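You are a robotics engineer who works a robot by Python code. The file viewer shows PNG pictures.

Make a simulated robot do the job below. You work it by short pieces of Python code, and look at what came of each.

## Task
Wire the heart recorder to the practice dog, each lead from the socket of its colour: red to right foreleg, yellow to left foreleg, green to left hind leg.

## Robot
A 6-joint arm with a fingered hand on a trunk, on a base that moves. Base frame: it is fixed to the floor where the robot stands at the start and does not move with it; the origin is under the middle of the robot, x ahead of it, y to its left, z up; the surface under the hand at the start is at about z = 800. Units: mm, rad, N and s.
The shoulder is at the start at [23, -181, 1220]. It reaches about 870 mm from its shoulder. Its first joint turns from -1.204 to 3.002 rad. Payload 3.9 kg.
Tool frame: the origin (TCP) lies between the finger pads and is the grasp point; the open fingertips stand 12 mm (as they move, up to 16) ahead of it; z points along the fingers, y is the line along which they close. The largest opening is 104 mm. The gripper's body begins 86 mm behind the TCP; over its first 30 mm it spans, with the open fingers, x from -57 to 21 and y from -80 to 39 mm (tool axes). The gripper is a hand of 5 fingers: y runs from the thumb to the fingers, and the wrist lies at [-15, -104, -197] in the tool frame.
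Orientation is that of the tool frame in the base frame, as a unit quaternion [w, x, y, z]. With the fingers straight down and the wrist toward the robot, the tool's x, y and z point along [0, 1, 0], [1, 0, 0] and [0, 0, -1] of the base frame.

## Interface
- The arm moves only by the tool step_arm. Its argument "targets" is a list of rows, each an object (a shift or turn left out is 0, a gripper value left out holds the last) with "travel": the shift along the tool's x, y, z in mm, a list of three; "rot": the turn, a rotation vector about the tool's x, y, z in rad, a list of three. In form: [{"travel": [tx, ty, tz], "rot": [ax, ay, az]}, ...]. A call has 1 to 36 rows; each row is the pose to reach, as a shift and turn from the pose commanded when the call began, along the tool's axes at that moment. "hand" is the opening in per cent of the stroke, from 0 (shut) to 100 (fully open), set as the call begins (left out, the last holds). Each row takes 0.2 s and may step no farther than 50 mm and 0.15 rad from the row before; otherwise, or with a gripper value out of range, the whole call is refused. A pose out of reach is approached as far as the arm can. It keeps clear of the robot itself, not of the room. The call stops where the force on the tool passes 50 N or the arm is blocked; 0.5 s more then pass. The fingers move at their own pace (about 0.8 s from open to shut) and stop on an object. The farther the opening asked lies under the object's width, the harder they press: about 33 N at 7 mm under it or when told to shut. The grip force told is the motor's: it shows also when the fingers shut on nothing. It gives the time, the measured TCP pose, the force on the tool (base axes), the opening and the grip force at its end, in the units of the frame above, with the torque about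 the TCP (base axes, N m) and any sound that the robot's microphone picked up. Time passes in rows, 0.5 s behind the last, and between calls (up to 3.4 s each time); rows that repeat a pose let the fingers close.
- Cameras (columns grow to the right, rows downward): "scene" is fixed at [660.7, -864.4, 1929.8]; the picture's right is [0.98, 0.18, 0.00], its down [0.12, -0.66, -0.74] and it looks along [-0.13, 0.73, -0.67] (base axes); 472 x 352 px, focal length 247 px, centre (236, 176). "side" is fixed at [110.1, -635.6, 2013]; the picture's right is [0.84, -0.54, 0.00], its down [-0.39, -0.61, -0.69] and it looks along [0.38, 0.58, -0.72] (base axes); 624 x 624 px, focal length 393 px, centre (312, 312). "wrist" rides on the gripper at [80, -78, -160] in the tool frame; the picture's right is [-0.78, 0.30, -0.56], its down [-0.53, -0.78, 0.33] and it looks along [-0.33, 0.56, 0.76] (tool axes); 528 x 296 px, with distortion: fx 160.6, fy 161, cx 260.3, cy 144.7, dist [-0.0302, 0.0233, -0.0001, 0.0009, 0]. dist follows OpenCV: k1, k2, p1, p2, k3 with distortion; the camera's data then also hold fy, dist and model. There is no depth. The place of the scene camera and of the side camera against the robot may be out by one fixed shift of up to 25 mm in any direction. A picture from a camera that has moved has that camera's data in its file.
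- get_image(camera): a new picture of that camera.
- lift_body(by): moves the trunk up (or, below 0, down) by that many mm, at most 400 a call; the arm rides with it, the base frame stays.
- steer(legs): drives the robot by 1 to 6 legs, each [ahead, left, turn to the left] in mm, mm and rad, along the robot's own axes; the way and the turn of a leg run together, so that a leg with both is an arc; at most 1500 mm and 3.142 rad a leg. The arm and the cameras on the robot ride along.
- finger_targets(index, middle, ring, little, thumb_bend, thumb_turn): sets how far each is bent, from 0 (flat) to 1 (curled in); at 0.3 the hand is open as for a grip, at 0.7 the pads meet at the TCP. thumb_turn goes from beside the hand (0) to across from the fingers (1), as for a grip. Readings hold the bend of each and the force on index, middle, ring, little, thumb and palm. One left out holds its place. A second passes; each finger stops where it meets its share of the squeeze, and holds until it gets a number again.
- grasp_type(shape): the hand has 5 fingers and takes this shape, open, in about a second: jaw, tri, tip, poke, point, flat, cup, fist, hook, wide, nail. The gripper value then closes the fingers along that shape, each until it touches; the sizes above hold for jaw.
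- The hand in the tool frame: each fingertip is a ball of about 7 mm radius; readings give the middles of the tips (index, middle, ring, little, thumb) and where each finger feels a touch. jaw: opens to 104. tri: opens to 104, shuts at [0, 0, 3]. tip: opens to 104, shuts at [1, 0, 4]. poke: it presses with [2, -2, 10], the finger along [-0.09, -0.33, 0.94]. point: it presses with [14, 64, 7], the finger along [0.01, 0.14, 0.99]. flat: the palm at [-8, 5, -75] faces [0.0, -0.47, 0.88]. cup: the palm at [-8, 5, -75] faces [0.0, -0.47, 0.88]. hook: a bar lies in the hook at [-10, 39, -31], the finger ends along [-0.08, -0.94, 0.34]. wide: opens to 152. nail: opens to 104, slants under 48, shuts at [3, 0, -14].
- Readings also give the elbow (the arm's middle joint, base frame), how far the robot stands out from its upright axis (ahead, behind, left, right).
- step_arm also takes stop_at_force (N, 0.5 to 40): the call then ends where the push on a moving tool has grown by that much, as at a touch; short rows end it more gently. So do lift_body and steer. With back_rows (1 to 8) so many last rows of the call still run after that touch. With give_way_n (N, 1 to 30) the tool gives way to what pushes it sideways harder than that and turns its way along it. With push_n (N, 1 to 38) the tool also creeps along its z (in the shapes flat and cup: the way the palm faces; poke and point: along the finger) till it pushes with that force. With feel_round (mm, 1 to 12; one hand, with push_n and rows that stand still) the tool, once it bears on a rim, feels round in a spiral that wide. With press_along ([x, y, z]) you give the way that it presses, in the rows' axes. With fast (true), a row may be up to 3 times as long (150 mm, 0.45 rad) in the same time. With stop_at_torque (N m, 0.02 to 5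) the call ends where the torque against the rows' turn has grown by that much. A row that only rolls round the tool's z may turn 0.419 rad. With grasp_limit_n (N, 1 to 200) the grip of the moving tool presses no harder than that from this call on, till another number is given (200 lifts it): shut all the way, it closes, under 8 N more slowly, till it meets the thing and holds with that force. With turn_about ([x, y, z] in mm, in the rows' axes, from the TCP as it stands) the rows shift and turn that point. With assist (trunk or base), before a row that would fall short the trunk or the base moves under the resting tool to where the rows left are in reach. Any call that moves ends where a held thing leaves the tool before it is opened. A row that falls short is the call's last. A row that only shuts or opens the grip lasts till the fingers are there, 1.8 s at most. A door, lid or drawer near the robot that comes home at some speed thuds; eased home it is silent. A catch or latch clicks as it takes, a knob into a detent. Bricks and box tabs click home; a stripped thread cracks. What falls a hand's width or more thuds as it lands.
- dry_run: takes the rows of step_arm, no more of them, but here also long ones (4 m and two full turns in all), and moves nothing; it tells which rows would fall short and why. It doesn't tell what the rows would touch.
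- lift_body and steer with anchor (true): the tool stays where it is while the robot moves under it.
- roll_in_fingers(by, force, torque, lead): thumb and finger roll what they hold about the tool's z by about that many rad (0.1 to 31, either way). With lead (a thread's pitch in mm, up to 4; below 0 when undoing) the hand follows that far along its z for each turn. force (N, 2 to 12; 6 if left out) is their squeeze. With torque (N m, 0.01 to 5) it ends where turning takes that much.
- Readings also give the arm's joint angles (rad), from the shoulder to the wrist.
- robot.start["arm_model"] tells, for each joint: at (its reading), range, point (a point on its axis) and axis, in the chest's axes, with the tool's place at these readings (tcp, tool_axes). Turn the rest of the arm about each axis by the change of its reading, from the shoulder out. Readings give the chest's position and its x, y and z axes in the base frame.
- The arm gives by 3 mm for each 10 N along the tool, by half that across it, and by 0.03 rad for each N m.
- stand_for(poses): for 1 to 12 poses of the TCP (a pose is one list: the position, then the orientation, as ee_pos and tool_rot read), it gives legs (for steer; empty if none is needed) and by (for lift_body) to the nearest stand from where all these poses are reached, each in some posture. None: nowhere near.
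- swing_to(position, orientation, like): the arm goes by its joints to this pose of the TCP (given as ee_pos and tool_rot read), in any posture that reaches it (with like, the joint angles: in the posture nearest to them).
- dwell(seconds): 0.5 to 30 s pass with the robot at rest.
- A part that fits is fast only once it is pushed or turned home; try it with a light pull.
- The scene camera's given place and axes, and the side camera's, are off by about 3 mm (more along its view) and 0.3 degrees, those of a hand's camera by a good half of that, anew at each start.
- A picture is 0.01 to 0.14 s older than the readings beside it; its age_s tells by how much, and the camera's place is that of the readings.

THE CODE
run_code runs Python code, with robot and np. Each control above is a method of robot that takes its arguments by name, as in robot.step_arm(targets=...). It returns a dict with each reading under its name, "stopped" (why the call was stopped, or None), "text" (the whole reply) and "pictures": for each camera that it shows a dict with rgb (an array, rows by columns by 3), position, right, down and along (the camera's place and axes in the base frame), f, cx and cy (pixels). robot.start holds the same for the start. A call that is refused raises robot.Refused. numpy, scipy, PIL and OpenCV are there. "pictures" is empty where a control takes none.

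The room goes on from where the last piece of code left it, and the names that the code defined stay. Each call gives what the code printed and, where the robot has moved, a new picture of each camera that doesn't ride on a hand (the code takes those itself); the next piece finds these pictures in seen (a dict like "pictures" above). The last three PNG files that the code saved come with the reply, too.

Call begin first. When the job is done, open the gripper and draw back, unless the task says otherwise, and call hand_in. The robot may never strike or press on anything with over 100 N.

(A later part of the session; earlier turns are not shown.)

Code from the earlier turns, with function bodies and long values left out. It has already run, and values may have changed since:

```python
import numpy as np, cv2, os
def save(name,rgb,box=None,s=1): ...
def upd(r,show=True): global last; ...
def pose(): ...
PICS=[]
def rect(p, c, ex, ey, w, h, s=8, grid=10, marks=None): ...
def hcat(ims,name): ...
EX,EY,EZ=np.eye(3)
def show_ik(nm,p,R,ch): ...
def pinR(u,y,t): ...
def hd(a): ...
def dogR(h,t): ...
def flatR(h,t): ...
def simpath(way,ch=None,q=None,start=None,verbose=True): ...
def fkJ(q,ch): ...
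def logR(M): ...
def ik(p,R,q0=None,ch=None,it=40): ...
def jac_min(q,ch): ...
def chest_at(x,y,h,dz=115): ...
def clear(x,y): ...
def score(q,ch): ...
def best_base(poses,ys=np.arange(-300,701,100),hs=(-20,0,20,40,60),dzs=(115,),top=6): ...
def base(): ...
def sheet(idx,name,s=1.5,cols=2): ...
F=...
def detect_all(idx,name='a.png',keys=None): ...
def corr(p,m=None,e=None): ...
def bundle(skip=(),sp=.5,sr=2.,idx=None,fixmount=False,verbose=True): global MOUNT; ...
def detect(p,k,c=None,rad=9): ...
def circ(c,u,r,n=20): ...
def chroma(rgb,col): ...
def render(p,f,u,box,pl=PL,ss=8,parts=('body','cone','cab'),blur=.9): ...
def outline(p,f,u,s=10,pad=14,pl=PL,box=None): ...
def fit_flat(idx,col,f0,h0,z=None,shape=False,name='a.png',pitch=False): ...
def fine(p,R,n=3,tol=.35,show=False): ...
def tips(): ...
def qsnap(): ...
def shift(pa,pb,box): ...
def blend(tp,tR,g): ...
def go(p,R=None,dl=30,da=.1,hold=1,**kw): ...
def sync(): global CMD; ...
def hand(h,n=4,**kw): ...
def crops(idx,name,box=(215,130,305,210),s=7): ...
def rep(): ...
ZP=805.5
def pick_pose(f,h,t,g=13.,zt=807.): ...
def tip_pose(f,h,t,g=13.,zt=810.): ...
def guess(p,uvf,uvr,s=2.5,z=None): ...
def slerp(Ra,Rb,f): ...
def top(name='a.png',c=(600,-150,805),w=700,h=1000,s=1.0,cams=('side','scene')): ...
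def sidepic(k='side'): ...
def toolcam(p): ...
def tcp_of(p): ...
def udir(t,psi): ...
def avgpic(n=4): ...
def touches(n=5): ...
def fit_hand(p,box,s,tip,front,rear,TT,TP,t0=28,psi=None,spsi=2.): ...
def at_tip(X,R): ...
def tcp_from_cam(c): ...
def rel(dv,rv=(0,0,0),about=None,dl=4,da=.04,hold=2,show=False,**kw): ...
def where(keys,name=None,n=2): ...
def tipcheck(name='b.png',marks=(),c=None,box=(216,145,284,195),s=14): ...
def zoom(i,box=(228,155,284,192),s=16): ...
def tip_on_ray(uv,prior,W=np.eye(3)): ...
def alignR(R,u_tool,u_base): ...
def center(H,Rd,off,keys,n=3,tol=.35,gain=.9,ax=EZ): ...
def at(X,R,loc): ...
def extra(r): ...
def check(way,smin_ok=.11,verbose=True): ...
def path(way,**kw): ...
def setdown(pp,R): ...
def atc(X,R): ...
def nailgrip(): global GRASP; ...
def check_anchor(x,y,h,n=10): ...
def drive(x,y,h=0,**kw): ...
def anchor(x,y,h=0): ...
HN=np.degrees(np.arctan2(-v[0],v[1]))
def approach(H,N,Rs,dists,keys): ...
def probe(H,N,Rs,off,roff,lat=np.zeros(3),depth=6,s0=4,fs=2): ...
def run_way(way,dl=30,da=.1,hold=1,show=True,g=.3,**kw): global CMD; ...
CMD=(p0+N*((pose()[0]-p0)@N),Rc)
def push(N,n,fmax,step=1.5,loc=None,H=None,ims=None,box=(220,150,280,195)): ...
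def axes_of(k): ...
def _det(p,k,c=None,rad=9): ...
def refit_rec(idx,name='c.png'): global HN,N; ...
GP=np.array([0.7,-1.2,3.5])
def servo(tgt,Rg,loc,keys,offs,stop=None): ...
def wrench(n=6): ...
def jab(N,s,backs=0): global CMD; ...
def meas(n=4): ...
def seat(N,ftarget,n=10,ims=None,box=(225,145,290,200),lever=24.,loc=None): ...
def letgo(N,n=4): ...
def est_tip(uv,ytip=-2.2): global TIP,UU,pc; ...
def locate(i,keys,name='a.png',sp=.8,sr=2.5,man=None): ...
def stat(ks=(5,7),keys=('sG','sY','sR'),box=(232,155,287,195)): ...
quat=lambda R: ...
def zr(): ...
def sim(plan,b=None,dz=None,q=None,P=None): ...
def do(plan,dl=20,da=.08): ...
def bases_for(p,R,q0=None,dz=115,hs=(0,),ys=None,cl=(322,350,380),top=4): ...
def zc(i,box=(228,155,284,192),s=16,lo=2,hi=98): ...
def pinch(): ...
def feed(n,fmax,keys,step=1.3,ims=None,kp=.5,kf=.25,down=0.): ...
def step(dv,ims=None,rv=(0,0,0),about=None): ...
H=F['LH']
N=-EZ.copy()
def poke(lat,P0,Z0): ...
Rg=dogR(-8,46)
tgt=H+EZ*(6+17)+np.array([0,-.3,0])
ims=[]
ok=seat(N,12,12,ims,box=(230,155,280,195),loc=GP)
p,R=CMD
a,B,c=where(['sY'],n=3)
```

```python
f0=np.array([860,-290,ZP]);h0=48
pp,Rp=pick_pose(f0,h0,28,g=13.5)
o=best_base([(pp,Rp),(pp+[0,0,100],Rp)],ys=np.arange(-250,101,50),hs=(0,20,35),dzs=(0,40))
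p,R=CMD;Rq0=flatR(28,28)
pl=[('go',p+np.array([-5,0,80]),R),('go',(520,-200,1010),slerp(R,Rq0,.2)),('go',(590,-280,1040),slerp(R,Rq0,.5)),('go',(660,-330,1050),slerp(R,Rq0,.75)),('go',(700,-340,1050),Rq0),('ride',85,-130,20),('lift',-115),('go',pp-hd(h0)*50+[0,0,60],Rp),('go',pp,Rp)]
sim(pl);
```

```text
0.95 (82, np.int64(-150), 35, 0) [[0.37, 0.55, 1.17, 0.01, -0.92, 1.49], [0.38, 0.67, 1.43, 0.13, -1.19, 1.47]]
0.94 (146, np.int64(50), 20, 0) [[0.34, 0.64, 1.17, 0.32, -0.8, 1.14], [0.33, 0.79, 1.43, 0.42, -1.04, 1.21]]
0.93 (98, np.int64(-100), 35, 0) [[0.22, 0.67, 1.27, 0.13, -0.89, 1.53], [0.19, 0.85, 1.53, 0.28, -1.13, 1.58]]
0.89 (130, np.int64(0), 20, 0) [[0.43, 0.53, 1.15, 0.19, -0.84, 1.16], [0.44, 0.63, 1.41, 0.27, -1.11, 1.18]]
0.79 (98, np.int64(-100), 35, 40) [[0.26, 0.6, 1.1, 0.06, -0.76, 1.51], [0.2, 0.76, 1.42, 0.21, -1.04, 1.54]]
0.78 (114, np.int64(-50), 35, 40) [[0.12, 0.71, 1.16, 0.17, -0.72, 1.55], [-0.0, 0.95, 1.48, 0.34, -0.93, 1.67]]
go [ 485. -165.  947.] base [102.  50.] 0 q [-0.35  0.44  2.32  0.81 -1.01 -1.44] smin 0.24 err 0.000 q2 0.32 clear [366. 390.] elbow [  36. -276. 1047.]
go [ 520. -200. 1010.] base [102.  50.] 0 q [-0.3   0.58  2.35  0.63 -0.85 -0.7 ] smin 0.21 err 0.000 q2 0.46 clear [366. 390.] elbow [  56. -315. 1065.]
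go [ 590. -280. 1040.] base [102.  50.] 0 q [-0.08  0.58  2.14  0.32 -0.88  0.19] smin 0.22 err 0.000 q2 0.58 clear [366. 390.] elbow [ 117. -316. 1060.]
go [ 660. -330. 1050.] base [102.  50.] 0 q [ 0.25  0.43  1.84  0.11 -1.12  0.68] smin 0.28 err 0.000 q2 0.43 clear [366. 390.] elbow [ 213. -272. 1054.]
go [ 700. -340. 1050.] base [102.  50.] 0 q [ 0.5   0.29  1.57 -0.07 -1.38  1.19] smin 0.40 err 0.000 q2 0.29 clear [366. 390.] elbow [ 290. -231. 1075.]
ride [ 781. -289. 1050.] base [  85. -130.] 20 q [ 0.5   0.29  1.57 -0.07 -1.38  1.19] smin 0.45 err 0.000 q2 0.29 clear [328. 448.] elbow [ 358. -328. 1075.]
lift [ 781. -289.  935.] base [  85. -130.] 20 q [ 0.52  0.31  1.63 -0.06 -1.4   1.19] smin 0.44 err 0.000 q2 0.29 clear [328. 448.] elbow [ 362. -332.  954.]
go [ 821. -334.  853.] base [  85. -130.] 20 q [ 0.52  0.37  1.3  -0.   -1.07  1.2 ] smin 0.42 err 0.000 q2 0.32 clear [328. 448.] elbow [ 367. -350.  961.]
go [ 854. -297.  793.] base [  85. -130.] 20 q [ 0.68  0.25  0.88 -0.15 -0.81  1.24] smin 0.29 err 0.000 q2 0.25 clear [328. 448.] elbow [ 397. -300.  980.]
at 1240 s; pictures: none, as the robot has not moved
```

```python
Rq0=flatR(23,28)
pl=[('go',p+np.array([-5,0,90]),R),('go',(520,-200,1015),slerp(R,Rq0,.2)),('go',(590,-280,1040),slerp(R,Rq0,.5)),('go',(660,-350,1050),slerp(R,Rq0,.75)),('go',(690,-400,1050),Rq0),('ride',104,-75,25),('lift',-115)]
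sim(pl+[('go',pp-hd(h0)*50+[0,0,60],Rp),('go',pp,Rp)]);print('---')
ok=do(pl)
assert ok
upd(robot.grasp_type(shape='nail'));hand(22,6,grasp_limit_n=5);sync()
idx=[]
for s_,z_ in ((50,60),(28,38)):
    path([(pp-hd(h0)*s_+[0,0,z_],Rp)],show=False,hold=2);avgpic(3);idx.append(len(PICS)-1)
save('w.png',PICS[idx[1]]['rgb'],None,2.5)
hcat([outline(corr(PICS[i]),f0,hd(h0),8,16) for i in idx],'a.png')
```

```text
go [ 485. -165.  957.] base [102.  50.] 0 q [-0.35  0.46  2.34  0.8  -1.02 -1.4 ] smin 0.23 err 0.000 q2 0.32 clear [366. 390.] elbow [  38. -282. 1050.]
go [ 520. -200. 1015.] base [102.  50.] 0 q [-0.31  0.57  2.36  0.6  -0.84 -0.68] smin 0.21 err 0.000 q2 0.48 clear [366. 390.] elbow [  55. -314. 1065.]
go [ 590. -280. 1040.] base [102.  50.] 0 q [-0.09  0.53  2.14  0.24 -0.88  0.22] smin 0.21 err 0.000 q2 0.53 clear [366. 390.] elbow [ 115. -303. 1052.]
go [ 660. -350. 1050.] base [102.  50.] 0 q [ 0.24  0.45  1.82  0.07 -1.1   0.75] smin 0.29 err 0.000 q2 0.45 clear [366. 390.] elbow [ 211. -279. 1056.]
go [ 690. -400. 1050.] base [102.  50.] 0 q [ 0.49  0.42  1.53 -0.   -1.35  1.26] smin 0.40 err 0.000 q2 0.42 clear [366. 390.] elbow [ 280. -270. 1087.]
ride [ 827. -231. 1050.] base [104. -75.] 25 q [ 0.49  0.42  1.53 -0.   -1.35  1.26] smin 0.42 err 0.000 q2 0.42 clear [327. 443.] elbow [ 401. -289. 1087.]
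lift [ 827. -231.  935.] base [104. -75.] 25 q [ 0.5   0.44  1.58  0.02 -1.37  1.28] smin 0.41 err 0.000 q2 0.42 clear [327. 443.] elbow [ 405. -295.  966.]
go [ 821. -334.  853.] base [104. -75.] 25 q [ 0.27  0.67  1.47  0.22 -1.04  1.36] smin 0.37 err 0.000 q2 0.47 clear [327. 443.] elbow [ 366. -382.  975.]
go [ 854. -297.  793.] base [104. -75.] 25 q [ 0.45  0.47  1.13  0.05 -0.87  1.28] smin 0.35 err 0.000 q2 0.47 clear [327. 443.] elbow [ 395. -310.  963.]
---
[ 485. -165.  957.] q [-0.36  0.49  2.35  0.81 -1.   -1.39] smin 0.23 err 0.000 q2min 0.35 elbow [  37. -285. 1053.]
   -> [ 482. -164.  958.] open 34.3 F [0.0, 0.1, -0.3] []
[ 520. -200. 1015.] q [-0.32  0.6   2.37  0.6  -0.82 -0.66] smin 0.20 err 0.000 q2min 0.51 elbow [  54. -318. 1069.]
   -> [ 519. -199. 1016.] open 34.3 F [-0.7, 0.7, 1.0] []
[ 590. -280. 1040.] q [-0.1   0.55  2.15  0.24 -0.87  0.23] smin 0.21 err 0.000 q2min 0.55 elbow [ 114. -305. 1054.]
   -> [ 591. -282. 1041.] open 34.3 F [0.0, -0.4, 0.9] []
[ 660. -350. 1050.] q [ 0.24  0.46  1.82  0.07 -1.1   0.75] smin 0.29 err 0.000 q2min 0.46 elbow [ 211. -279. 1055.]
   -> [ 660. -350. 1052.] open 34.3 F [0.2, -1.0, 0.0] []
[ 690. -400. 1050.] q [ 0.49  0.43  1.54  0.   -1.36  1.26] smin 0.40 err 0.000 q2min 0.43 elbow [ 281. -271. 1084.]
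   -> [ 692. -400. 1049.] open 34.3 F [-0.2, -0.1, 0.5] []
stop: None | pos [826.7, -231.5, 1050.4] F [-0.6, -0.1, 0.0] T [0.01, -0.01, -0.01] open 34.3 grip 0.1 ff [0.0, 0.0, 0.0, 0.0, 0.1, 0.1] []
base [107.3  -77.5    0.43] []
   -> [ 827. -232. 1050.] open 34.3 F [-0.6, -0.1, 0.0] []
stop: None | pos [827.0, -232.2, 935.0] F [-0.5, -0.7, -0.9] T [-0.02, -0.02, 0.02] open 34.3 grip 0.1 ff [0.0, 0.0, 0.1, 0.1, 0.0, 0.0] []
   -> [ 827. -232.  935.] open 34.3 F [-0.5, -0.7, -0.9] []
stop: None | pos [828.1, -231.8, 933.2] F [0.1, -0.1, 0.9] T [0.01, 0.01, 0.03] open 94.9 grip 0.1 ff [0.1, 0.0, 0.0, 0.0, 0.1, 0.0] []
stop: None | pos [828.1, -231.8, 932.8] F [0.3, 0.4, -0.7] T [-0.03, 0.0, 0.0] open 23.9 grip 0.0 ff [0.0, 0.0, 0.0, 0.0, 0.0, 0.0] []
[ 821. -334.  853.] q [ 0.26  0.68  1.48  0.22 -1.05  1.37] smin 0.37 err 0.000 q2min 0.49 elbow [ 366. -385.  974.]
[ 836. -318.  831.] q [ 0.34  0.58  1.36  0.15 -1.    1.32] smin 0.38 err 0.000 q2min 0.58 elbow [ 378. -352.  964.]
at 1264 s; pictures: scene, side, w.png, a.png
```

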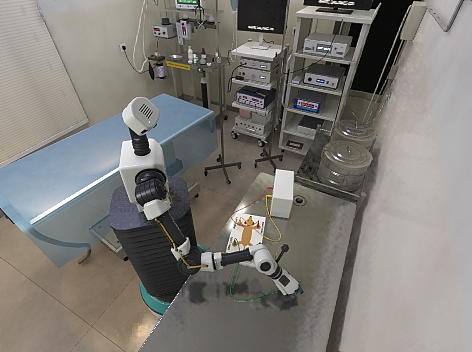

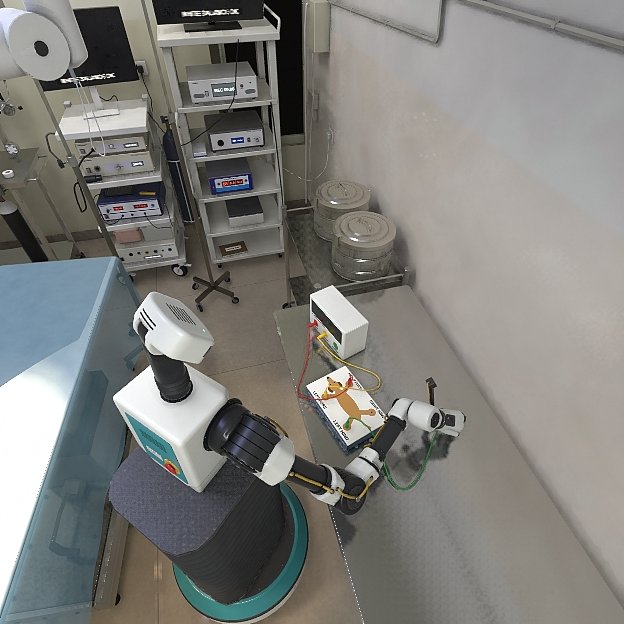

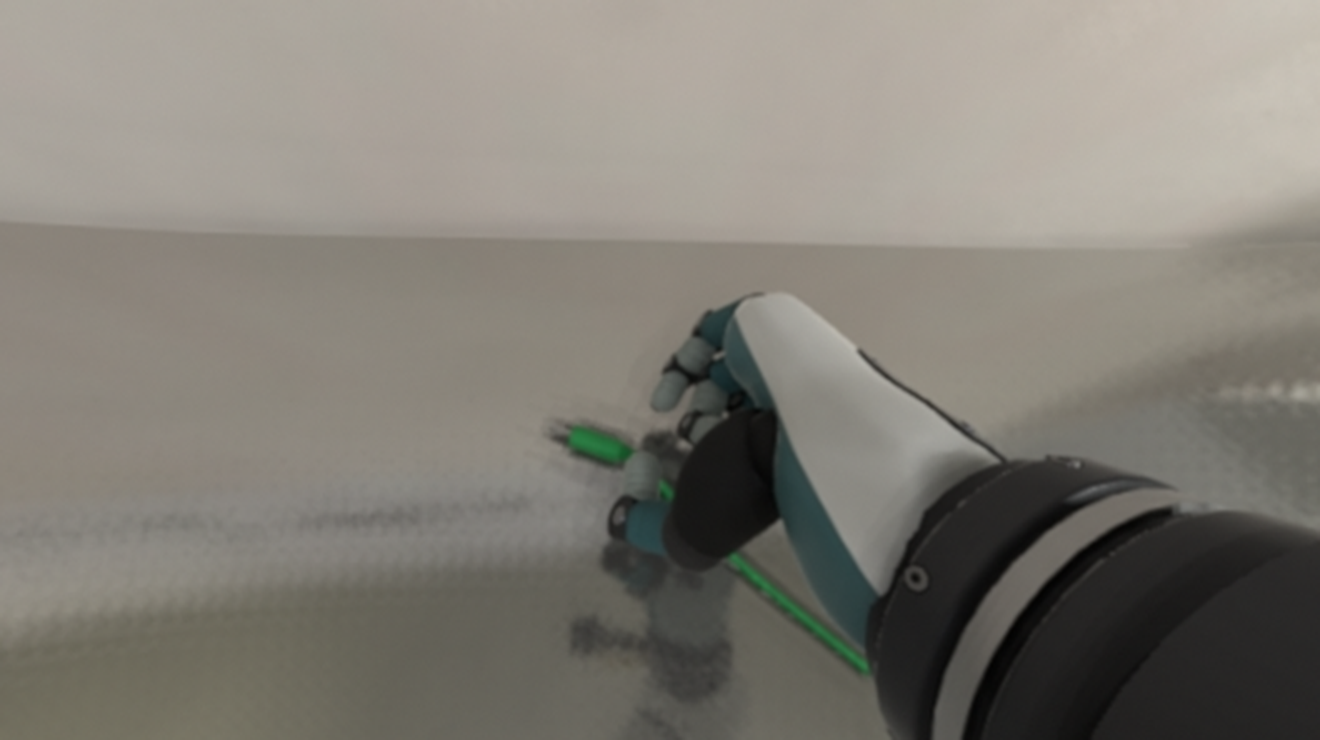

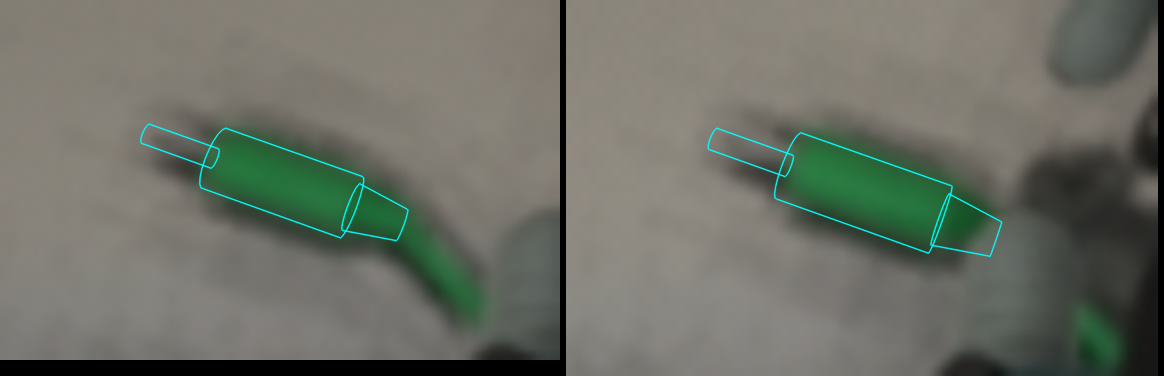

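```python
f,h,u=fit_flat(idx,'g',f0,h0,z=ZP,name='b.png')
pp,Rp=pick_pose(f,h,28,g=13.5);assert check([(pp+[0,0,30],Rp),(pp+[0,0,-3],Rp)])
setdown(pp,Rp);zr();avgpic(2);zoom(len(PICS)-1,(215,135,300,215),8).save('c.png')
if pose()[0][2]<795.6: ok=nailgrip();print(ok)
```

```text
plug [ 860.21 -291.09  805.5    47.31    5.9    27.5     0.  ] rms 0.144
[ 854. -298.  823.] q [ 0.44  0.51  1.24  0.07 -0.97  1.29] smin 0.38 err 0.000 q2min 0.51 elbow [ 396. -319.  964.]
[ 854. -298.  790.] q [ 0.44  0.47  1.14  0.04 -0.87  1.3 ] smin 0.36 err 0.000 q2min 0.47 elbow [ 395. -310.  960.]
[ 854. -298.  823.] q [ 0.44  0.51  1.24  0.07 -0.97  1.29] smin 0.38 err 0.000 q2min 0.51 elbow [ 396. -319.  964.]
off [-0.17  1.07 16.32]
   z 794.2 Fz [-0.58, -0.65, 1.74] ff [0.1, 0.4, 0.1, 0.1, 1.5, 0.0] tips [[3.3, 18.9, -13.9], [1.7, -19.3, -15.5]] tipz [808.1 808.7] touch [([-11.3, 1.1, -24.3], 810.5), ([-2.0, -22.2, -6.5], 799.0)]
   z 794.2 794.8 cmd [ 854.3 -298.   794.2] [-0.58, -0.65, 1.74] [0.1, 0.4, 0.1, 0.1, 1.5, 0.0]
   z 793.6 Fz [-0.29, 0.38, 2.84] ff [6.0, 0.0, 0.1, 0.1, 6.5, 0.1] tips [[3.6, 8.9, -14.0], [2.8, -13.0, -15.2]] tipz [807.7 808.3] touch [([2.2, 5.3, -12.7], 805.9), ([2.1, -9.6, -12.5], 805.6)]
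   z 798.0 Fz [0.05, -0.01, -0.25] ff [3.0, 0.0, 0.1, 0.1, 2.8, 0.0] tips [[3.6, 8.9, -14.0], [3.3, -14.4, -15.8]] tipz [812.1 813.5] touch [([3.4, 4.6, -12.9], 811.0), ([1.8, -8.4, -13.5], 810.8)]
stop: None | pos [855.8, -296.6, 798.2] F [-0.1, -0.7, 0.2] T [0.03, 0.0, 0.02] open 7.3 grip 3.7 ff [4.1, 0.0, 0.1, 0.0, 4.0, 0.0] []
stop: None | pos [855.7, -296.6, 798.2] F [-0.1, -0.5, -0.8] T [-0.01, -0.01, -0.02] open 6.5 grip 5.8 ff [5.5, 0.0, 0.0, 0.1, 5.3, 0.0] []
stop: None | pos [855.7, -296.6, 798.2] F [-0.2, 0.2, -1.1] T [0.02, 0.03, 0.02] open 5.8 grip 8.0 ff [7.6, 0.0, 0.0, 0.1, 7.6, 0.0] []
   z 798.2 Fz [-0.22, -0.02, -0.08] ff [7.6, 0.0, 0.0, 0.1, 7.6, 0.0] tips [[4.1, 9.1, -14.2], [3.0, -12.9, -15.1]] tipz [812.7 812.9] touch [([3.6, 3.8, -13.0], 811.4), ([2.6, -8.0, -13.5], 811.3)]
True
at 1279 s; pictures: scene, side, b.png, c.png, a.png
```

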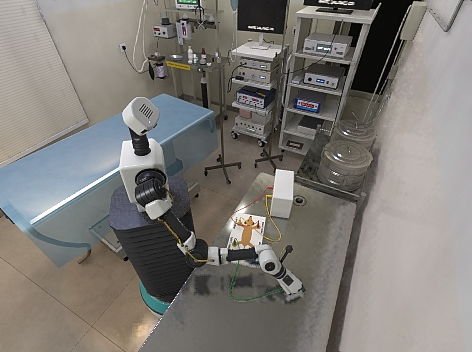

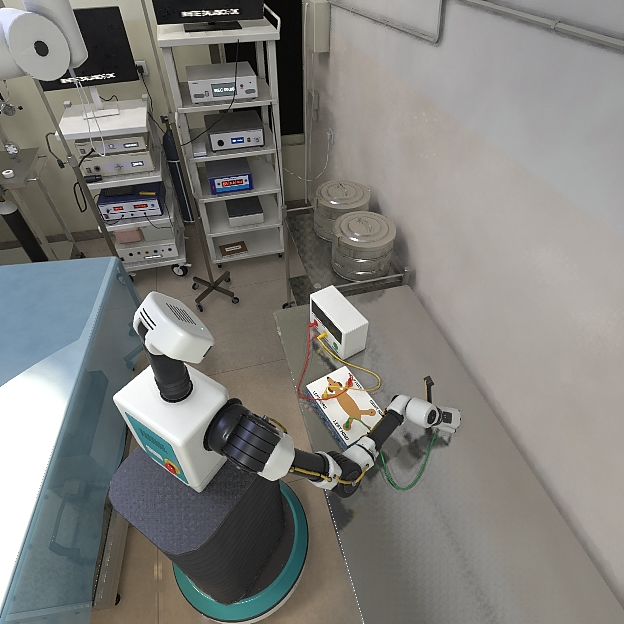

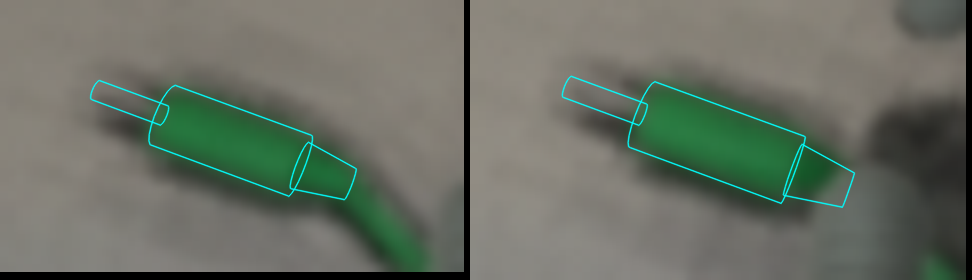

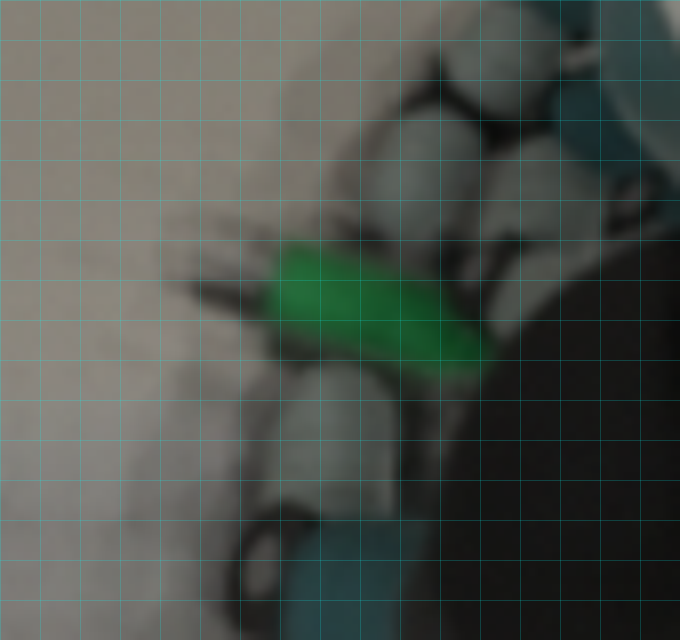

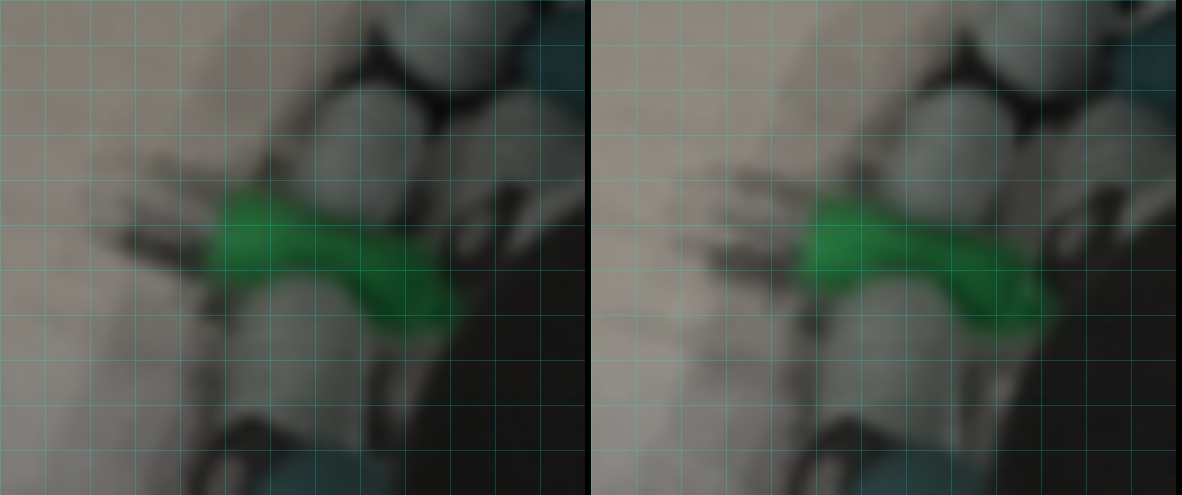

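```python
rel([0,0,24],dl=4,hold=2);b=base()
pl=[('go',(810,-290,880),flatR(47,28)),('go',(770,-290,910),flatR(47,28)),('lift',115),('anchor',b[0],b[1],10),('anchor',135,10,10),('anchor',135,10,0),('anchor',155,80,0),('go',(640,-230,1020),flatR(35,28)),('anchor',150,110,0),
('ride',165,230,0),('go',(610,-115,1015),flatR(22,27)),('ride',175,335,0),('go',(595,-15,1005),flatR(12,27)),('anchor',195,370,0),('ride',220,470,0),('go',(605,100,960),flatR(3,27)),('anchor',275,520,0),('go',(610,118,880),flatR(-1,27))]
sim(pl+[('go',(688,121,830),flatR(-1,30))]);
```

```text
go [ 810. -290.  880.] base [107. -78.] 25 q [ 0.3   0.57  1.6   0.11 -1.21  1.38] smin 0.39 err 0.000 q2 0.50 clear [323. 447.] elbow [ 369. -357.  960.]
go [ 770. -290.  910.] base [107. -78.] 25 q [ 0.18  0.67  1.83  0.17 -1.33  1.49] smin 0.30 err 0.000 q2 0.58 clear [323. 447.] elbow [ 347. -397.  969.]
lift [ 770. -290. 1025.] base [107. -78.] 25 q [ 0.18  0.63  1.78  0.14 -1.33  1.45] smin 0.30 err 0.000 q2 0.63 clear [323. 447.] elbow [ 345. -386. 1081.]
anchor [ 770. -290. 1025.] base [107. -78.] 10 q [ 0.5   0.17  1.54 -0.1  -1.3   1.06] smin 0.35 err 0.000 q2 0.17 clear [323. 447.] elbow [ 338. -279. 1066.]
anchor [ 770. -290. 1025.] base [135.  10.] 10 q [ 0.37  0.44  1.65  0.16 -1.28  1.11] smin 0.42 err 0.000 q2 0.19 clear [323. 436.] elbow [ 335. -285. 1070.]
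anchor [ 770. -290. 1025.] base [135.  10.] 0 q [ 0.55  0.16  1.48  0.02 -1.26  0.89] smin 0.43 err 0.000 q2 0.16 clear [323. 436.] elbow [ 342. -226. 1075.]
anchor [ 770. -290. 1025.] base [155.  80.] 0 q [ 0.5   0.35  1.51  0.22 -1.24  0.89] smin 0.45 err 0.000 q2 0.18 clear [325. 426.] elbow [ 341. -218. 1080.]
go [ 640. -230. 1020.] base [155.  80.] 0 q [ 0.13  0.2   2.07 -0.12 -1.47  1.15] smin 0.33 err 0.000 q2 0.20 clear [325. 426.] elbow [ 235. -170. 1020.]
anchor [ 640. -230. 1020.] base [150. 110.] 0 q [ 0.12  0.34  2.04 -0.   -1.43  1.21] smin 0.32 err 0.000 q2 0.21 clear [339. 409.] elbow [ 225. -183. 1031.]
ride [ 655. -110. 1020.] base [165. 230.] 0 q [ 0.12  0.34  2.04 -0.   -1.43  1.21] smin 0.32 err 0.000 q2 0.34 clear [361. 373.] elbow [ 240.  -63. 1031.]
go [ 610. -115. 1015.] base [165. 230.] 0 q [ 0.03  0.24  2.13 -0.23 -1.54  1.35] smin 0.30 err 0.000 q2 0.24 clear [361. 373.] elbow [ 215.  -34. 1018.]
ride [ 620.  -10. 1015.] base [175. 335.] 0 q [ 0.03  0.24  2.13 -0.23 -1.54  1.35] smin 0.30 err 0.000 q2 0.24 clear [384. 339.] elbow [ 225.   71. 1018.]
go [ 595.  -15. 1005.] base [175. 335.] 0 q [-0.01  0.17  2.13 -0.39 -1.58  1.45] smin 0.30 err 0.000 q2 0.17 clear [384. 339.] elbow [ 212.   95. 1011.]
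anchor [ 595.  -15. 1005.] base [195. 370.] 0 q [-0.12  0.4   2.19 -0.22 -1.58  1.62] smin 0.24 err 0.000 q2 0.19 clear [375. 343.] elbow [ 198.   58. 1031.]
ride [ 620.   85. 1005.] base [220. 470.] 0 q [-0.12  0.4   2.19 -0.22 -1.58  1.62] smin 0.24 err 0.000 q2 0.40 clear [382. 325.] elbow [ 223.  158. 1031.]
go [605. 100. 960.] base [220. 470.] 0 q [-0.14  0.18  2.09 -0.47 -1.51  1.67] smin 0.25 err 0.000 q2 0.18 clear [382. 325.] elbow [ 213.  226. 1011.]
anchor [605. 100. 960.] base [275. 520.] 0 q [-0.43  0.57  2.22 -0.23 -1.49  2.  ] smin 0.20 err 0.000 q2 0.21 clear [345. 355.] elbow [ 195.  156. 1073.]
go [610. 118. 880.] base [275. 520.] 0 q [-0.35  0.27  1.96 -0.47 -1.3   1.95] smin 0.22 err 0.000 q2 0.27 clear [345. 355.] elbow [ 202.  246. 1029.]
go [688. 121. 830.] base [275. 520.] 0 q [-0.12  0.18  1.59 -0.57 -1.1   2.  ] smin 0.39 err 0.000 q2 0.18 clear [345. 355.] elbow [ 275.  277. 1011.]
at 1281 s; pictures: scene, side
```

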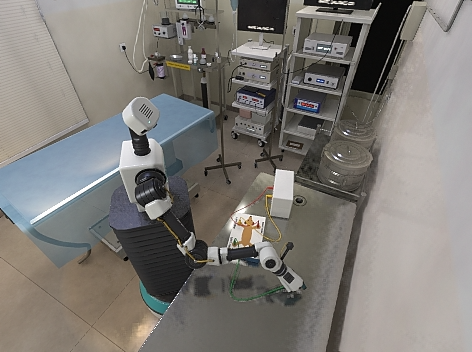

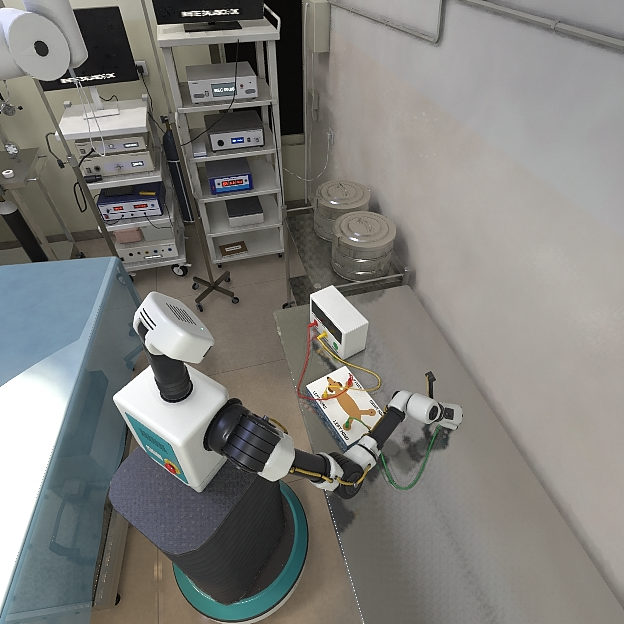

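```python
ok=do(pl[:11],dl=15,da=.06);avgpic(3);save('w.png',PICS[-1]['rgb'],None,2.5);zc(len(PICS)-1).save('a.png')
s=robot.get_image(camera='side')['pictures']['side'];save('b.png',s['rgb'],(260,260,460,500),4)
```

```text
[ 810. -290.  880.] q [ 0.29  0.59  1.6   0.12 -1.21  1.39] smin 0.38 err 0.000 q2min 0.52 elbow [ 369. -359.  961.]
   -> [ 810. -289.  878.] open 5.7 F [-0.4, 0.3, 0.0] []
[ 770. -290.  910.] q [ 0.16  0.7   1.84  0.18 -1.32  1.51] smin 0.29 err 0.000 q2min 0.62 elbow [ 347. -401.  972.]
   -> [ 770. -290.  910.] open 5.7 F [-0.2, -0.5, 0.8] []
stop: None | pos [770.1, -291.4, 1024.0] F [-0.5, 0.3, -0.3] T [0.0, 0.0, 0.02] open 5.7 grip 8.0 ff [7.4, 0.0, 0.0, 0.0, 7.5, 0.1] []
   -> [ 770. -291. 1024.] open 5.7 F [-0.5, 0.3, -0.3] []
anchor q [ 0.5   0.18  1.54 -0.08 -1.29  1.06] smin 0.35 err 0.000 q2min 0.18 clear [323. 447.]
stop: None | pos [771.1, -290.5, 1024.3] F [0.0, 0.2, -0.4] T [0.0, 0.02, 0.02] open 5.8 grip 8.3 ff [6.8, 0.0, 0.0, 0.0, 6.9, 0.0] []
base [105.7  -77.5    0.18] []
   -> [ 771. -290. 1024.] open 5.8 F [0.0, 0.2, -0.4] []
anchor q [ 0.37  0.44  1.64  0.17 -1.28  1.1 ] smin 0.42 err 0.000 q2min 0.20 clear [323. 436.]
stop: None | pos [771.5, -290.4, 1023.4] F [-0.7, -0.1, 0.7] T [0.01, -0.01, 0.01] open 5.8 grip 8.4 ff [6.6, 0.0, 0.1, 0.0, 6.8, 0.0] []
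base [133.2    10.4     0.181] []
   -> [ 772. -290. 1023.] open 5.8 F [-0.7, -0.1, 0.7] []
anchor q [ 0.56  0.16  1.47  0.04 -1.25  0.89] smin 0.43 err 0.000 q2min 0.16 clear [323. 436.]
stop: None | pos [770.4, -290.2, 1024.0] F [-0.5, 0.2, 0.0] T [-0.02, 0.0, 0.01] open 5.8 grip 8.1 ff [6.7, 0.1, 0.0, 0.0, 6.8, 0.0] []
base [133.      7.2    -0.002] []
   -> [ 770. -290. 1024.] open 5.8 F [-0.5, 0.2, 0.0] []
anchor q [ 0.51  0.36  1.5   0.23 -1.24  0.89] smin 0.45 err 0.000 q2min 0.17 clear [325. 426.]
stop: None | pos [770.8, -291.6, 1024.0] F [0.7, -1.1, -1.1] T [-0.03, 0.0, 0.0] open 5.8 grip 7.9 ff [6.6, 0.0, 0.0, 0.0, 6.8, 0.0] []
base [161.     82.     -0.004] []
   -> [ 771. -292. 1024.] open 5.8 F [0.7, -1.1, -1.1] []
[ 640. -230. 1020.] q [ 0.11  0.23  2.08 -0.1  -1.47  1.16] smin 0.32 err 0.000 q2min 0.23 elbow [ 234. -174. 1019.]
   -> [ 639. -231. 1019.] open 5.8 F [0.3, 0.0, 0.0] []
anchor q [ 0.11  0.34  2.03 -0.   -1.43  1.21] smin 0.32 err 0.000 q2min 0.22 clear [339. 409.]
stop: None | pos [638.4, -228.6, 1019.6] F [0.5, -0.5, 0.1] T [0.0, 0.01, 0.03] open 5.8 grip 7.7 ff [6.6, 0.0, 0.0, 0.0, 6.7, 0.0] []
base [144.2   110.3    -0.001] []
   -> [ 638. -229. 1020.] open 5.8 F [0.5, -0.5, 0.1] []
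stop: None | pos [660.0, -110.5, 1019.3] F [0.1, -0.1, -0.1] T [0.01, 0.0, -0.02] open 5.8 grip 8.2 ff [6.5, 0.0, 0.0, 0.1, 6.8, 0.0] []
base [165.6   228.5     0.009] []
   -> [ 660. -110. 1019.] open 5.8 F [0.1, -0.1, -0.1] []
[ 610. -115. 1015.] q [ 0.03  0.26  2.13 -0.22 -1.54  1.36] smin 0.29 err 0.000 q2min 0.26 elbow [ 214.  -38. 1019.]
   -> [ 610. -112. 1014.] open 5.8 F [-0.6, 0.6, -0.6] []
at 1304 s; pictures: scene, side, w.png, a.png, b.png
```

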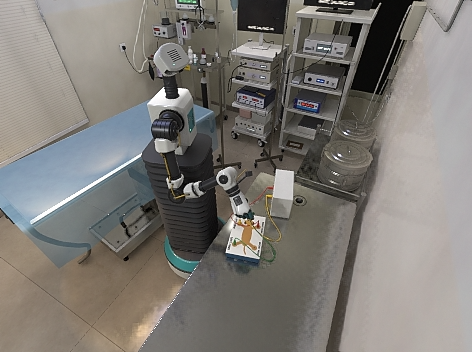

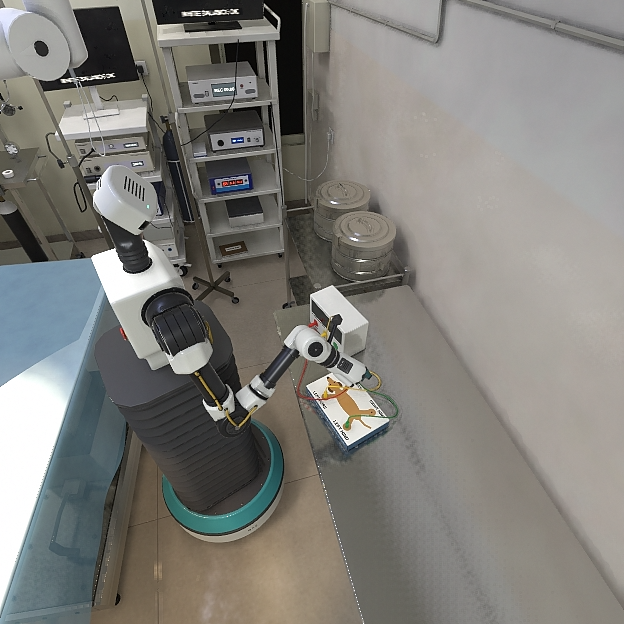

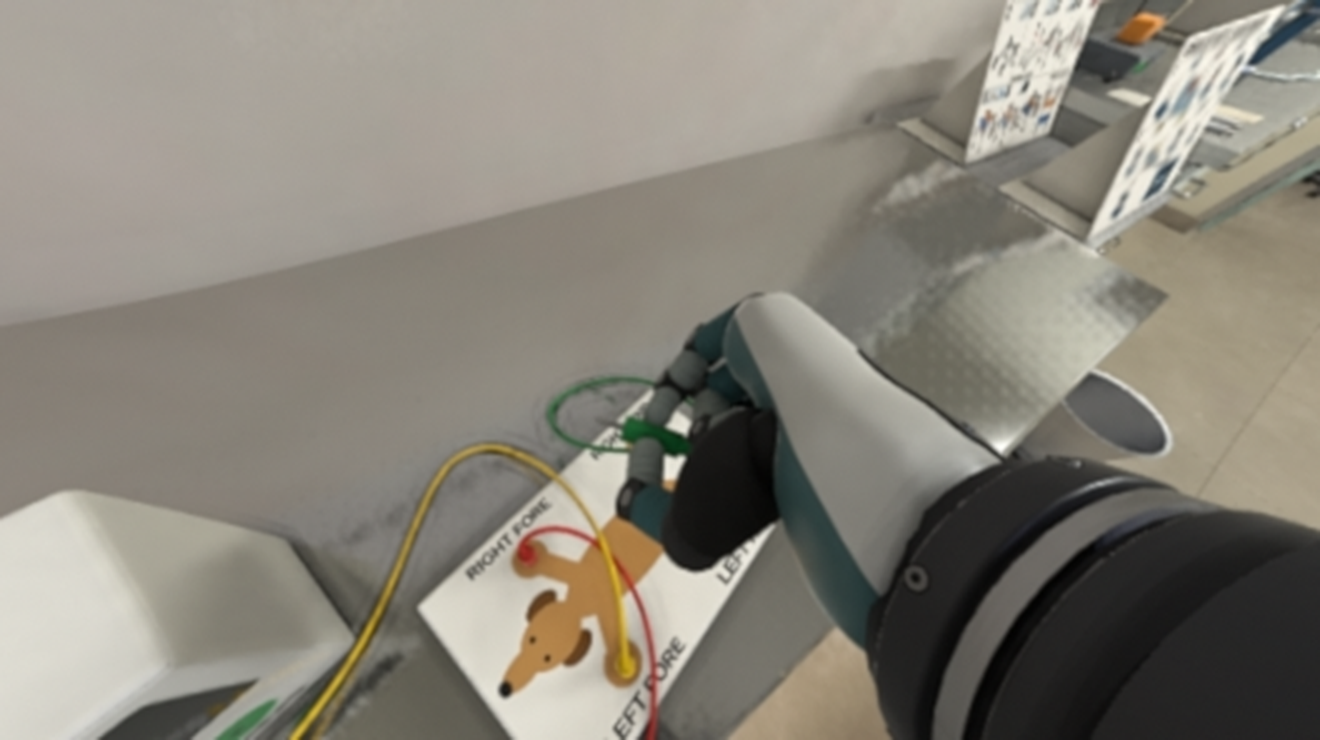

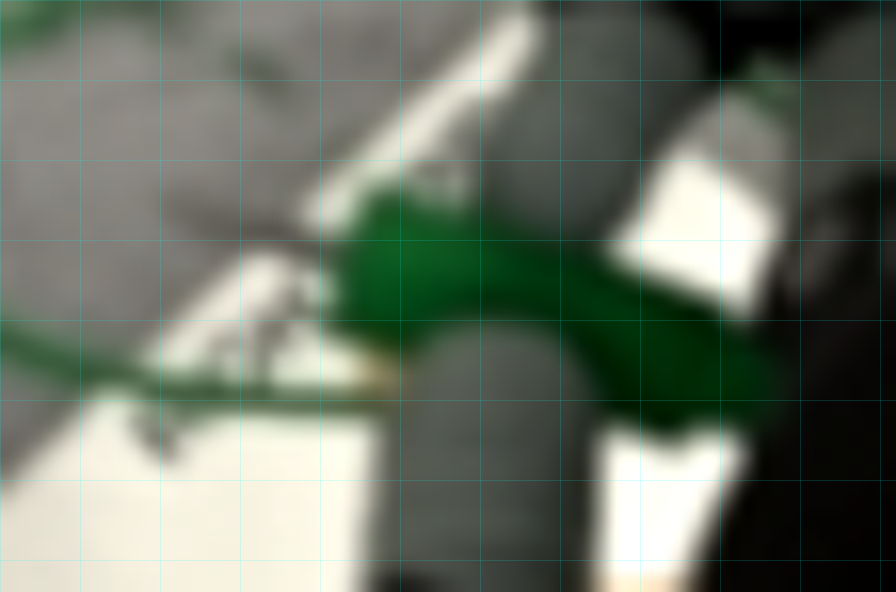

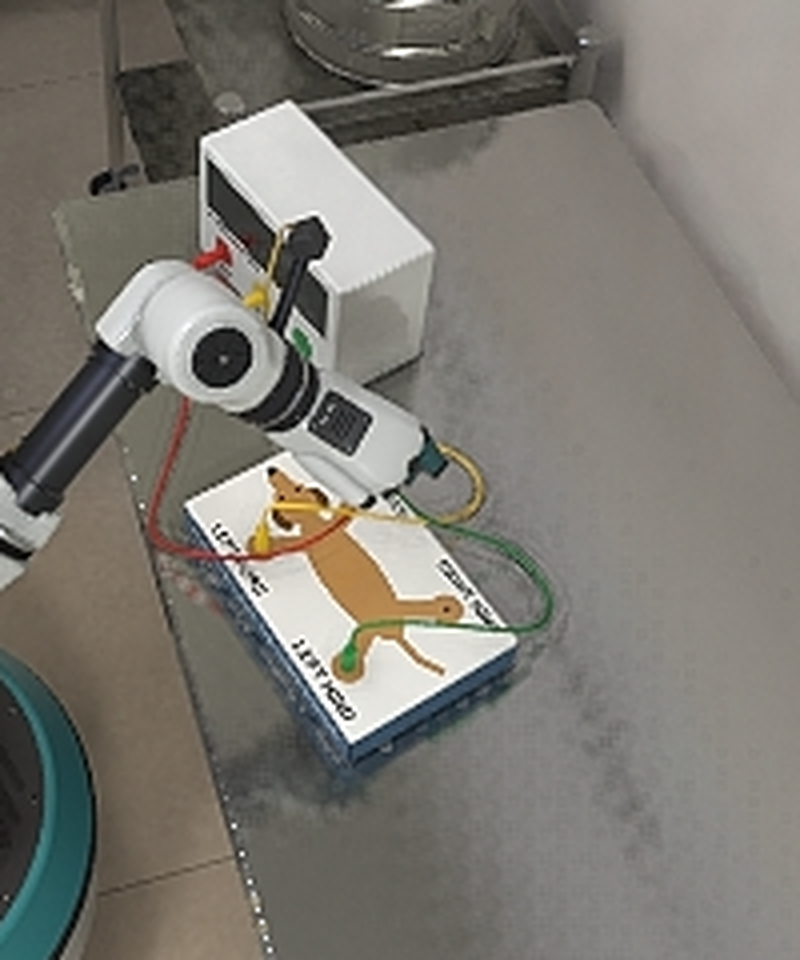

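```python
pl2=[('go',(650,-120,1010),flatR(20,27)),('anchor',168,250,0),('ride',180,350,0),('go',(655,-15,1000),flatR(10,27)),('anchor',200,390,0),('ride',222,470,0),('go',(640,90,975),flatR(3,27)),('anchor',275,520,0),('go',(622,112,930),flatR(0,27)),('go',(622,120,880),flatR(-1,27))]
sim(pl2);print('---')
ok=do(pl2,dl=12,da=.06);H=F['sG'];N=hd(HN)
avgpic(4);save('w.png',PICS[-1]['rgb'],None,2.5);zc(len(PICS)-1).save('a.png')
s=robot.get_image(camera='side')['pictures']['side'];save('b.png',s['rgb'],(260,260,460,500),4)
```

```text
go [ 650. -120. 1010.] base [166. 228.] 1 q [ 0.14  0.21  1.98 -0.28 -1.51  1.36] smin 0.30 err 0.000 q2 0.21 clear [360. 374.] elbow [ 253.  -24. 1022.]
anchor [ 650. -120. 1010.] base [168. 250.] 0 q [ 0.13  0.29  1.97 -0.2  -1.5   1.39] smin 0.35 err 0.000 q2 0.22 clear [364. 368.] elbow [ 249.  -28. 1027.]
ride [ 662.  -20. 1010.] base [180. 350.] 0 q [ 0.13  0.29  1.97 -0.2  -1.5   1.39] smin 0.35 err 0.000 q2 0.29 clear [383. 338.] elbow [ 261.   72. 1027.]
go [ 655.  -15. 1000.] base [180. 350.] 0 q [ 0.15  0.17  1.92 -0.4  -1.54  1.48] smin 0.35 err 0.000 q2 0.17 clear [383. 338.] elbow [ 268.  109. 1020.]
anchor [ 655.  -15. 1000.] base [200. 390.] 0 q [ 0.06  0.36  1.98 -0.23 -1.54  1.58] smin 0.33 err 0.000 q2 0.19 clear [377. 340.] elbow [ 259.   89. 1031.]
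ride [ 677.   65. 1000.] base [222. 470.] 0 q [ 0.06  0.36  1.98 -0.23 -1.54  1.58] smin 0.33 err 0.000 q2 0.36 clear [380. 327.] elbow [ 281.  169. 1031.]
go [640.  90. 975.] base [222. 470.] 0 q [-0.02  0.21  2.02 -0.43 -1.55  1.64] smin 0.33 err 0.000 q2 0.21 clear [380. 327.] elbow [ 254.  217. 1014.]
anchor [640.  90. 975.] base [275. 520.] 0 q [-0.29  0.57  2.16 -0.18 -1.53  1.92] smin 0.22 err 0.000 q2 0.24 clear [345. 355.] elbow [ 235.  157. 1063.]
go [622. 112. 930.] base [275. 520.] 0 q [-0.31  0.36  2.09 -0.37 -1.45  1.89] smin 0.23 err 0.000 q2 0.36 clear [345. 355.] elbow [ 217.  220. 1034.]
go [622. 120. 880.] base [275. 520.] 0 q [-0.31  0.25  1.94 -0.48 -1.3   1.92] smin 0.32 err 0.000 q2 0.25 clear [345. 355.] elbow [ 215.  252. 1024.]
---
[ 650. -120. 1010.] q [ 0.15  0.22  1.97 -0.27 -1.51  1.35] smin 0.32 err 0.000 q2min 0.22 elbow [ 253.  -22. 1022.]
   -> [ 649. -118. 1011.] open 5.8 F [-0.2, -0.7, 0.5] []
anchor q [ 0.13  0.29  1.97 -0.2  -1.5   1.39] smin 0.35 err 0.000 q2min 0.22 clear [364. 368.]
stop: None | pos [649.8, -118.4, 1011.1] F [0.2, -0.5, 0.7] T [-0.03, -0.02, 0.01] open 5.8 grip 8.3 ff [6.5, 0.0, 0.1, 0.1, 6.7, 0.0] []
base [169.    249.1     0.003] []
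   -> [ 650. -118. 1011.] open 5.8 F [0.2, -0.5, 0.7] []
stop: None | pos [660.1, -19.1, 1011.1] F [-0.1, 0.5, 0.2] T [0.02, 0.0, 0.01] open 5.8 grip 8.0 ff [6.6, 0.0, 0.1, 0.0, 6.7, 0.0] []
base [181.    347.      0.005] []
   -> [ 660.  -19. 1011.] open 5.8 F [-0.1, 0.5, 0.2] []
[ 655.  -15. 1000.] q [ 0.15  0.19  1.92 -0.38 -1.53  1.49] smin 0.36 err 0.000 q2min 0.19 elbow [ 267.  107. 1022.]
   -> [ 657.  -16. 1000.] open 5.8 F [0.1, -0.7, 0.3] []
anchor q [ 0.07  0.36  1.97 -0.24 -1.53  1.58] smin 0.33 err 0.000 q2min 0.19 clear [377. 340.]
stop: None | pos [656.8, -15.7, 999.6] F [-0.3, -0.4, -1.1] T [0.03, 0.01, 0.01] open 5.8 grip 7.8 ff [6.6, 0.1, 0.0, 0.0, 6.6, 0.0] []
base [200.5   399.      0.004] []
   -> [ 657.  -16. 1000.] open 5.8 F [-0.3, -0.4, -1.1] []
stop: None | pos [679.8, 56.3, 1000.7] F [-0.3, 0.0, 0.1] T [0.01, -0.01, 0.01] open 5.8 grip 7.8 ff [6.6, 0.0, 0.1, 0.0, 6.6, 0.1] []
base [220.9   465.7    -0.003] []
   -> [ 680.   56. 1001.] open 5.8 F [-0.3, 0.0, 0.1] []
[640.  90. 975.] q [-0.02  0.21  2.02 -0.44 -1.55  1.64] smin 0.34 err 0.000 q2min 0.21 elbow [ 254.  217. 1013.]
   -> [640.  91. 974.] open 5.8 F [0.2, -0.2, -1.2] []
anchor q [-0.28  0.57  2.16 -0.18 -1.53  1.92] smin 0.22 err 0.000 q2min 0.21 clear [345. 355.]
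stop: None | pos [638.3, 92.0, 974.8] F [1.2, 0.2, -0.1] T [0.0, 0.02, 0.03] open 5.8 grip 8.2 ff [6.7, 0.0, 0.0, 0.0, 6.5, 0.0] []
base [273.4   521.8     0.002] []
   -> [638.  92. 975.] open 5.8 F [1.2, 0.2, -0.1] []
[622. 112. 930.] q [-0.32  0.37  2.09 -0.37 -1.45  1.9 ] smin 0.24 err 0.000 q2min 0.37 elbow [ 217.  217. 1035.]
   -> [623. 112. 932.] open 5.8 F [0.4, -0.9, 0.1] []
[622. 120. 880.] q [-0.31  0.27  1.94 -0.47 -1.31  1.93] smin 0.33 err 0.000 q2min 0.27 elbow [ 215.  251. 1024.]
   -> [623. 119. 879.] open 5.8 F [0.8, 1.3, 0.5] []
at 1322 s; pictures: scene, side, w.png, a.png, b.png
```

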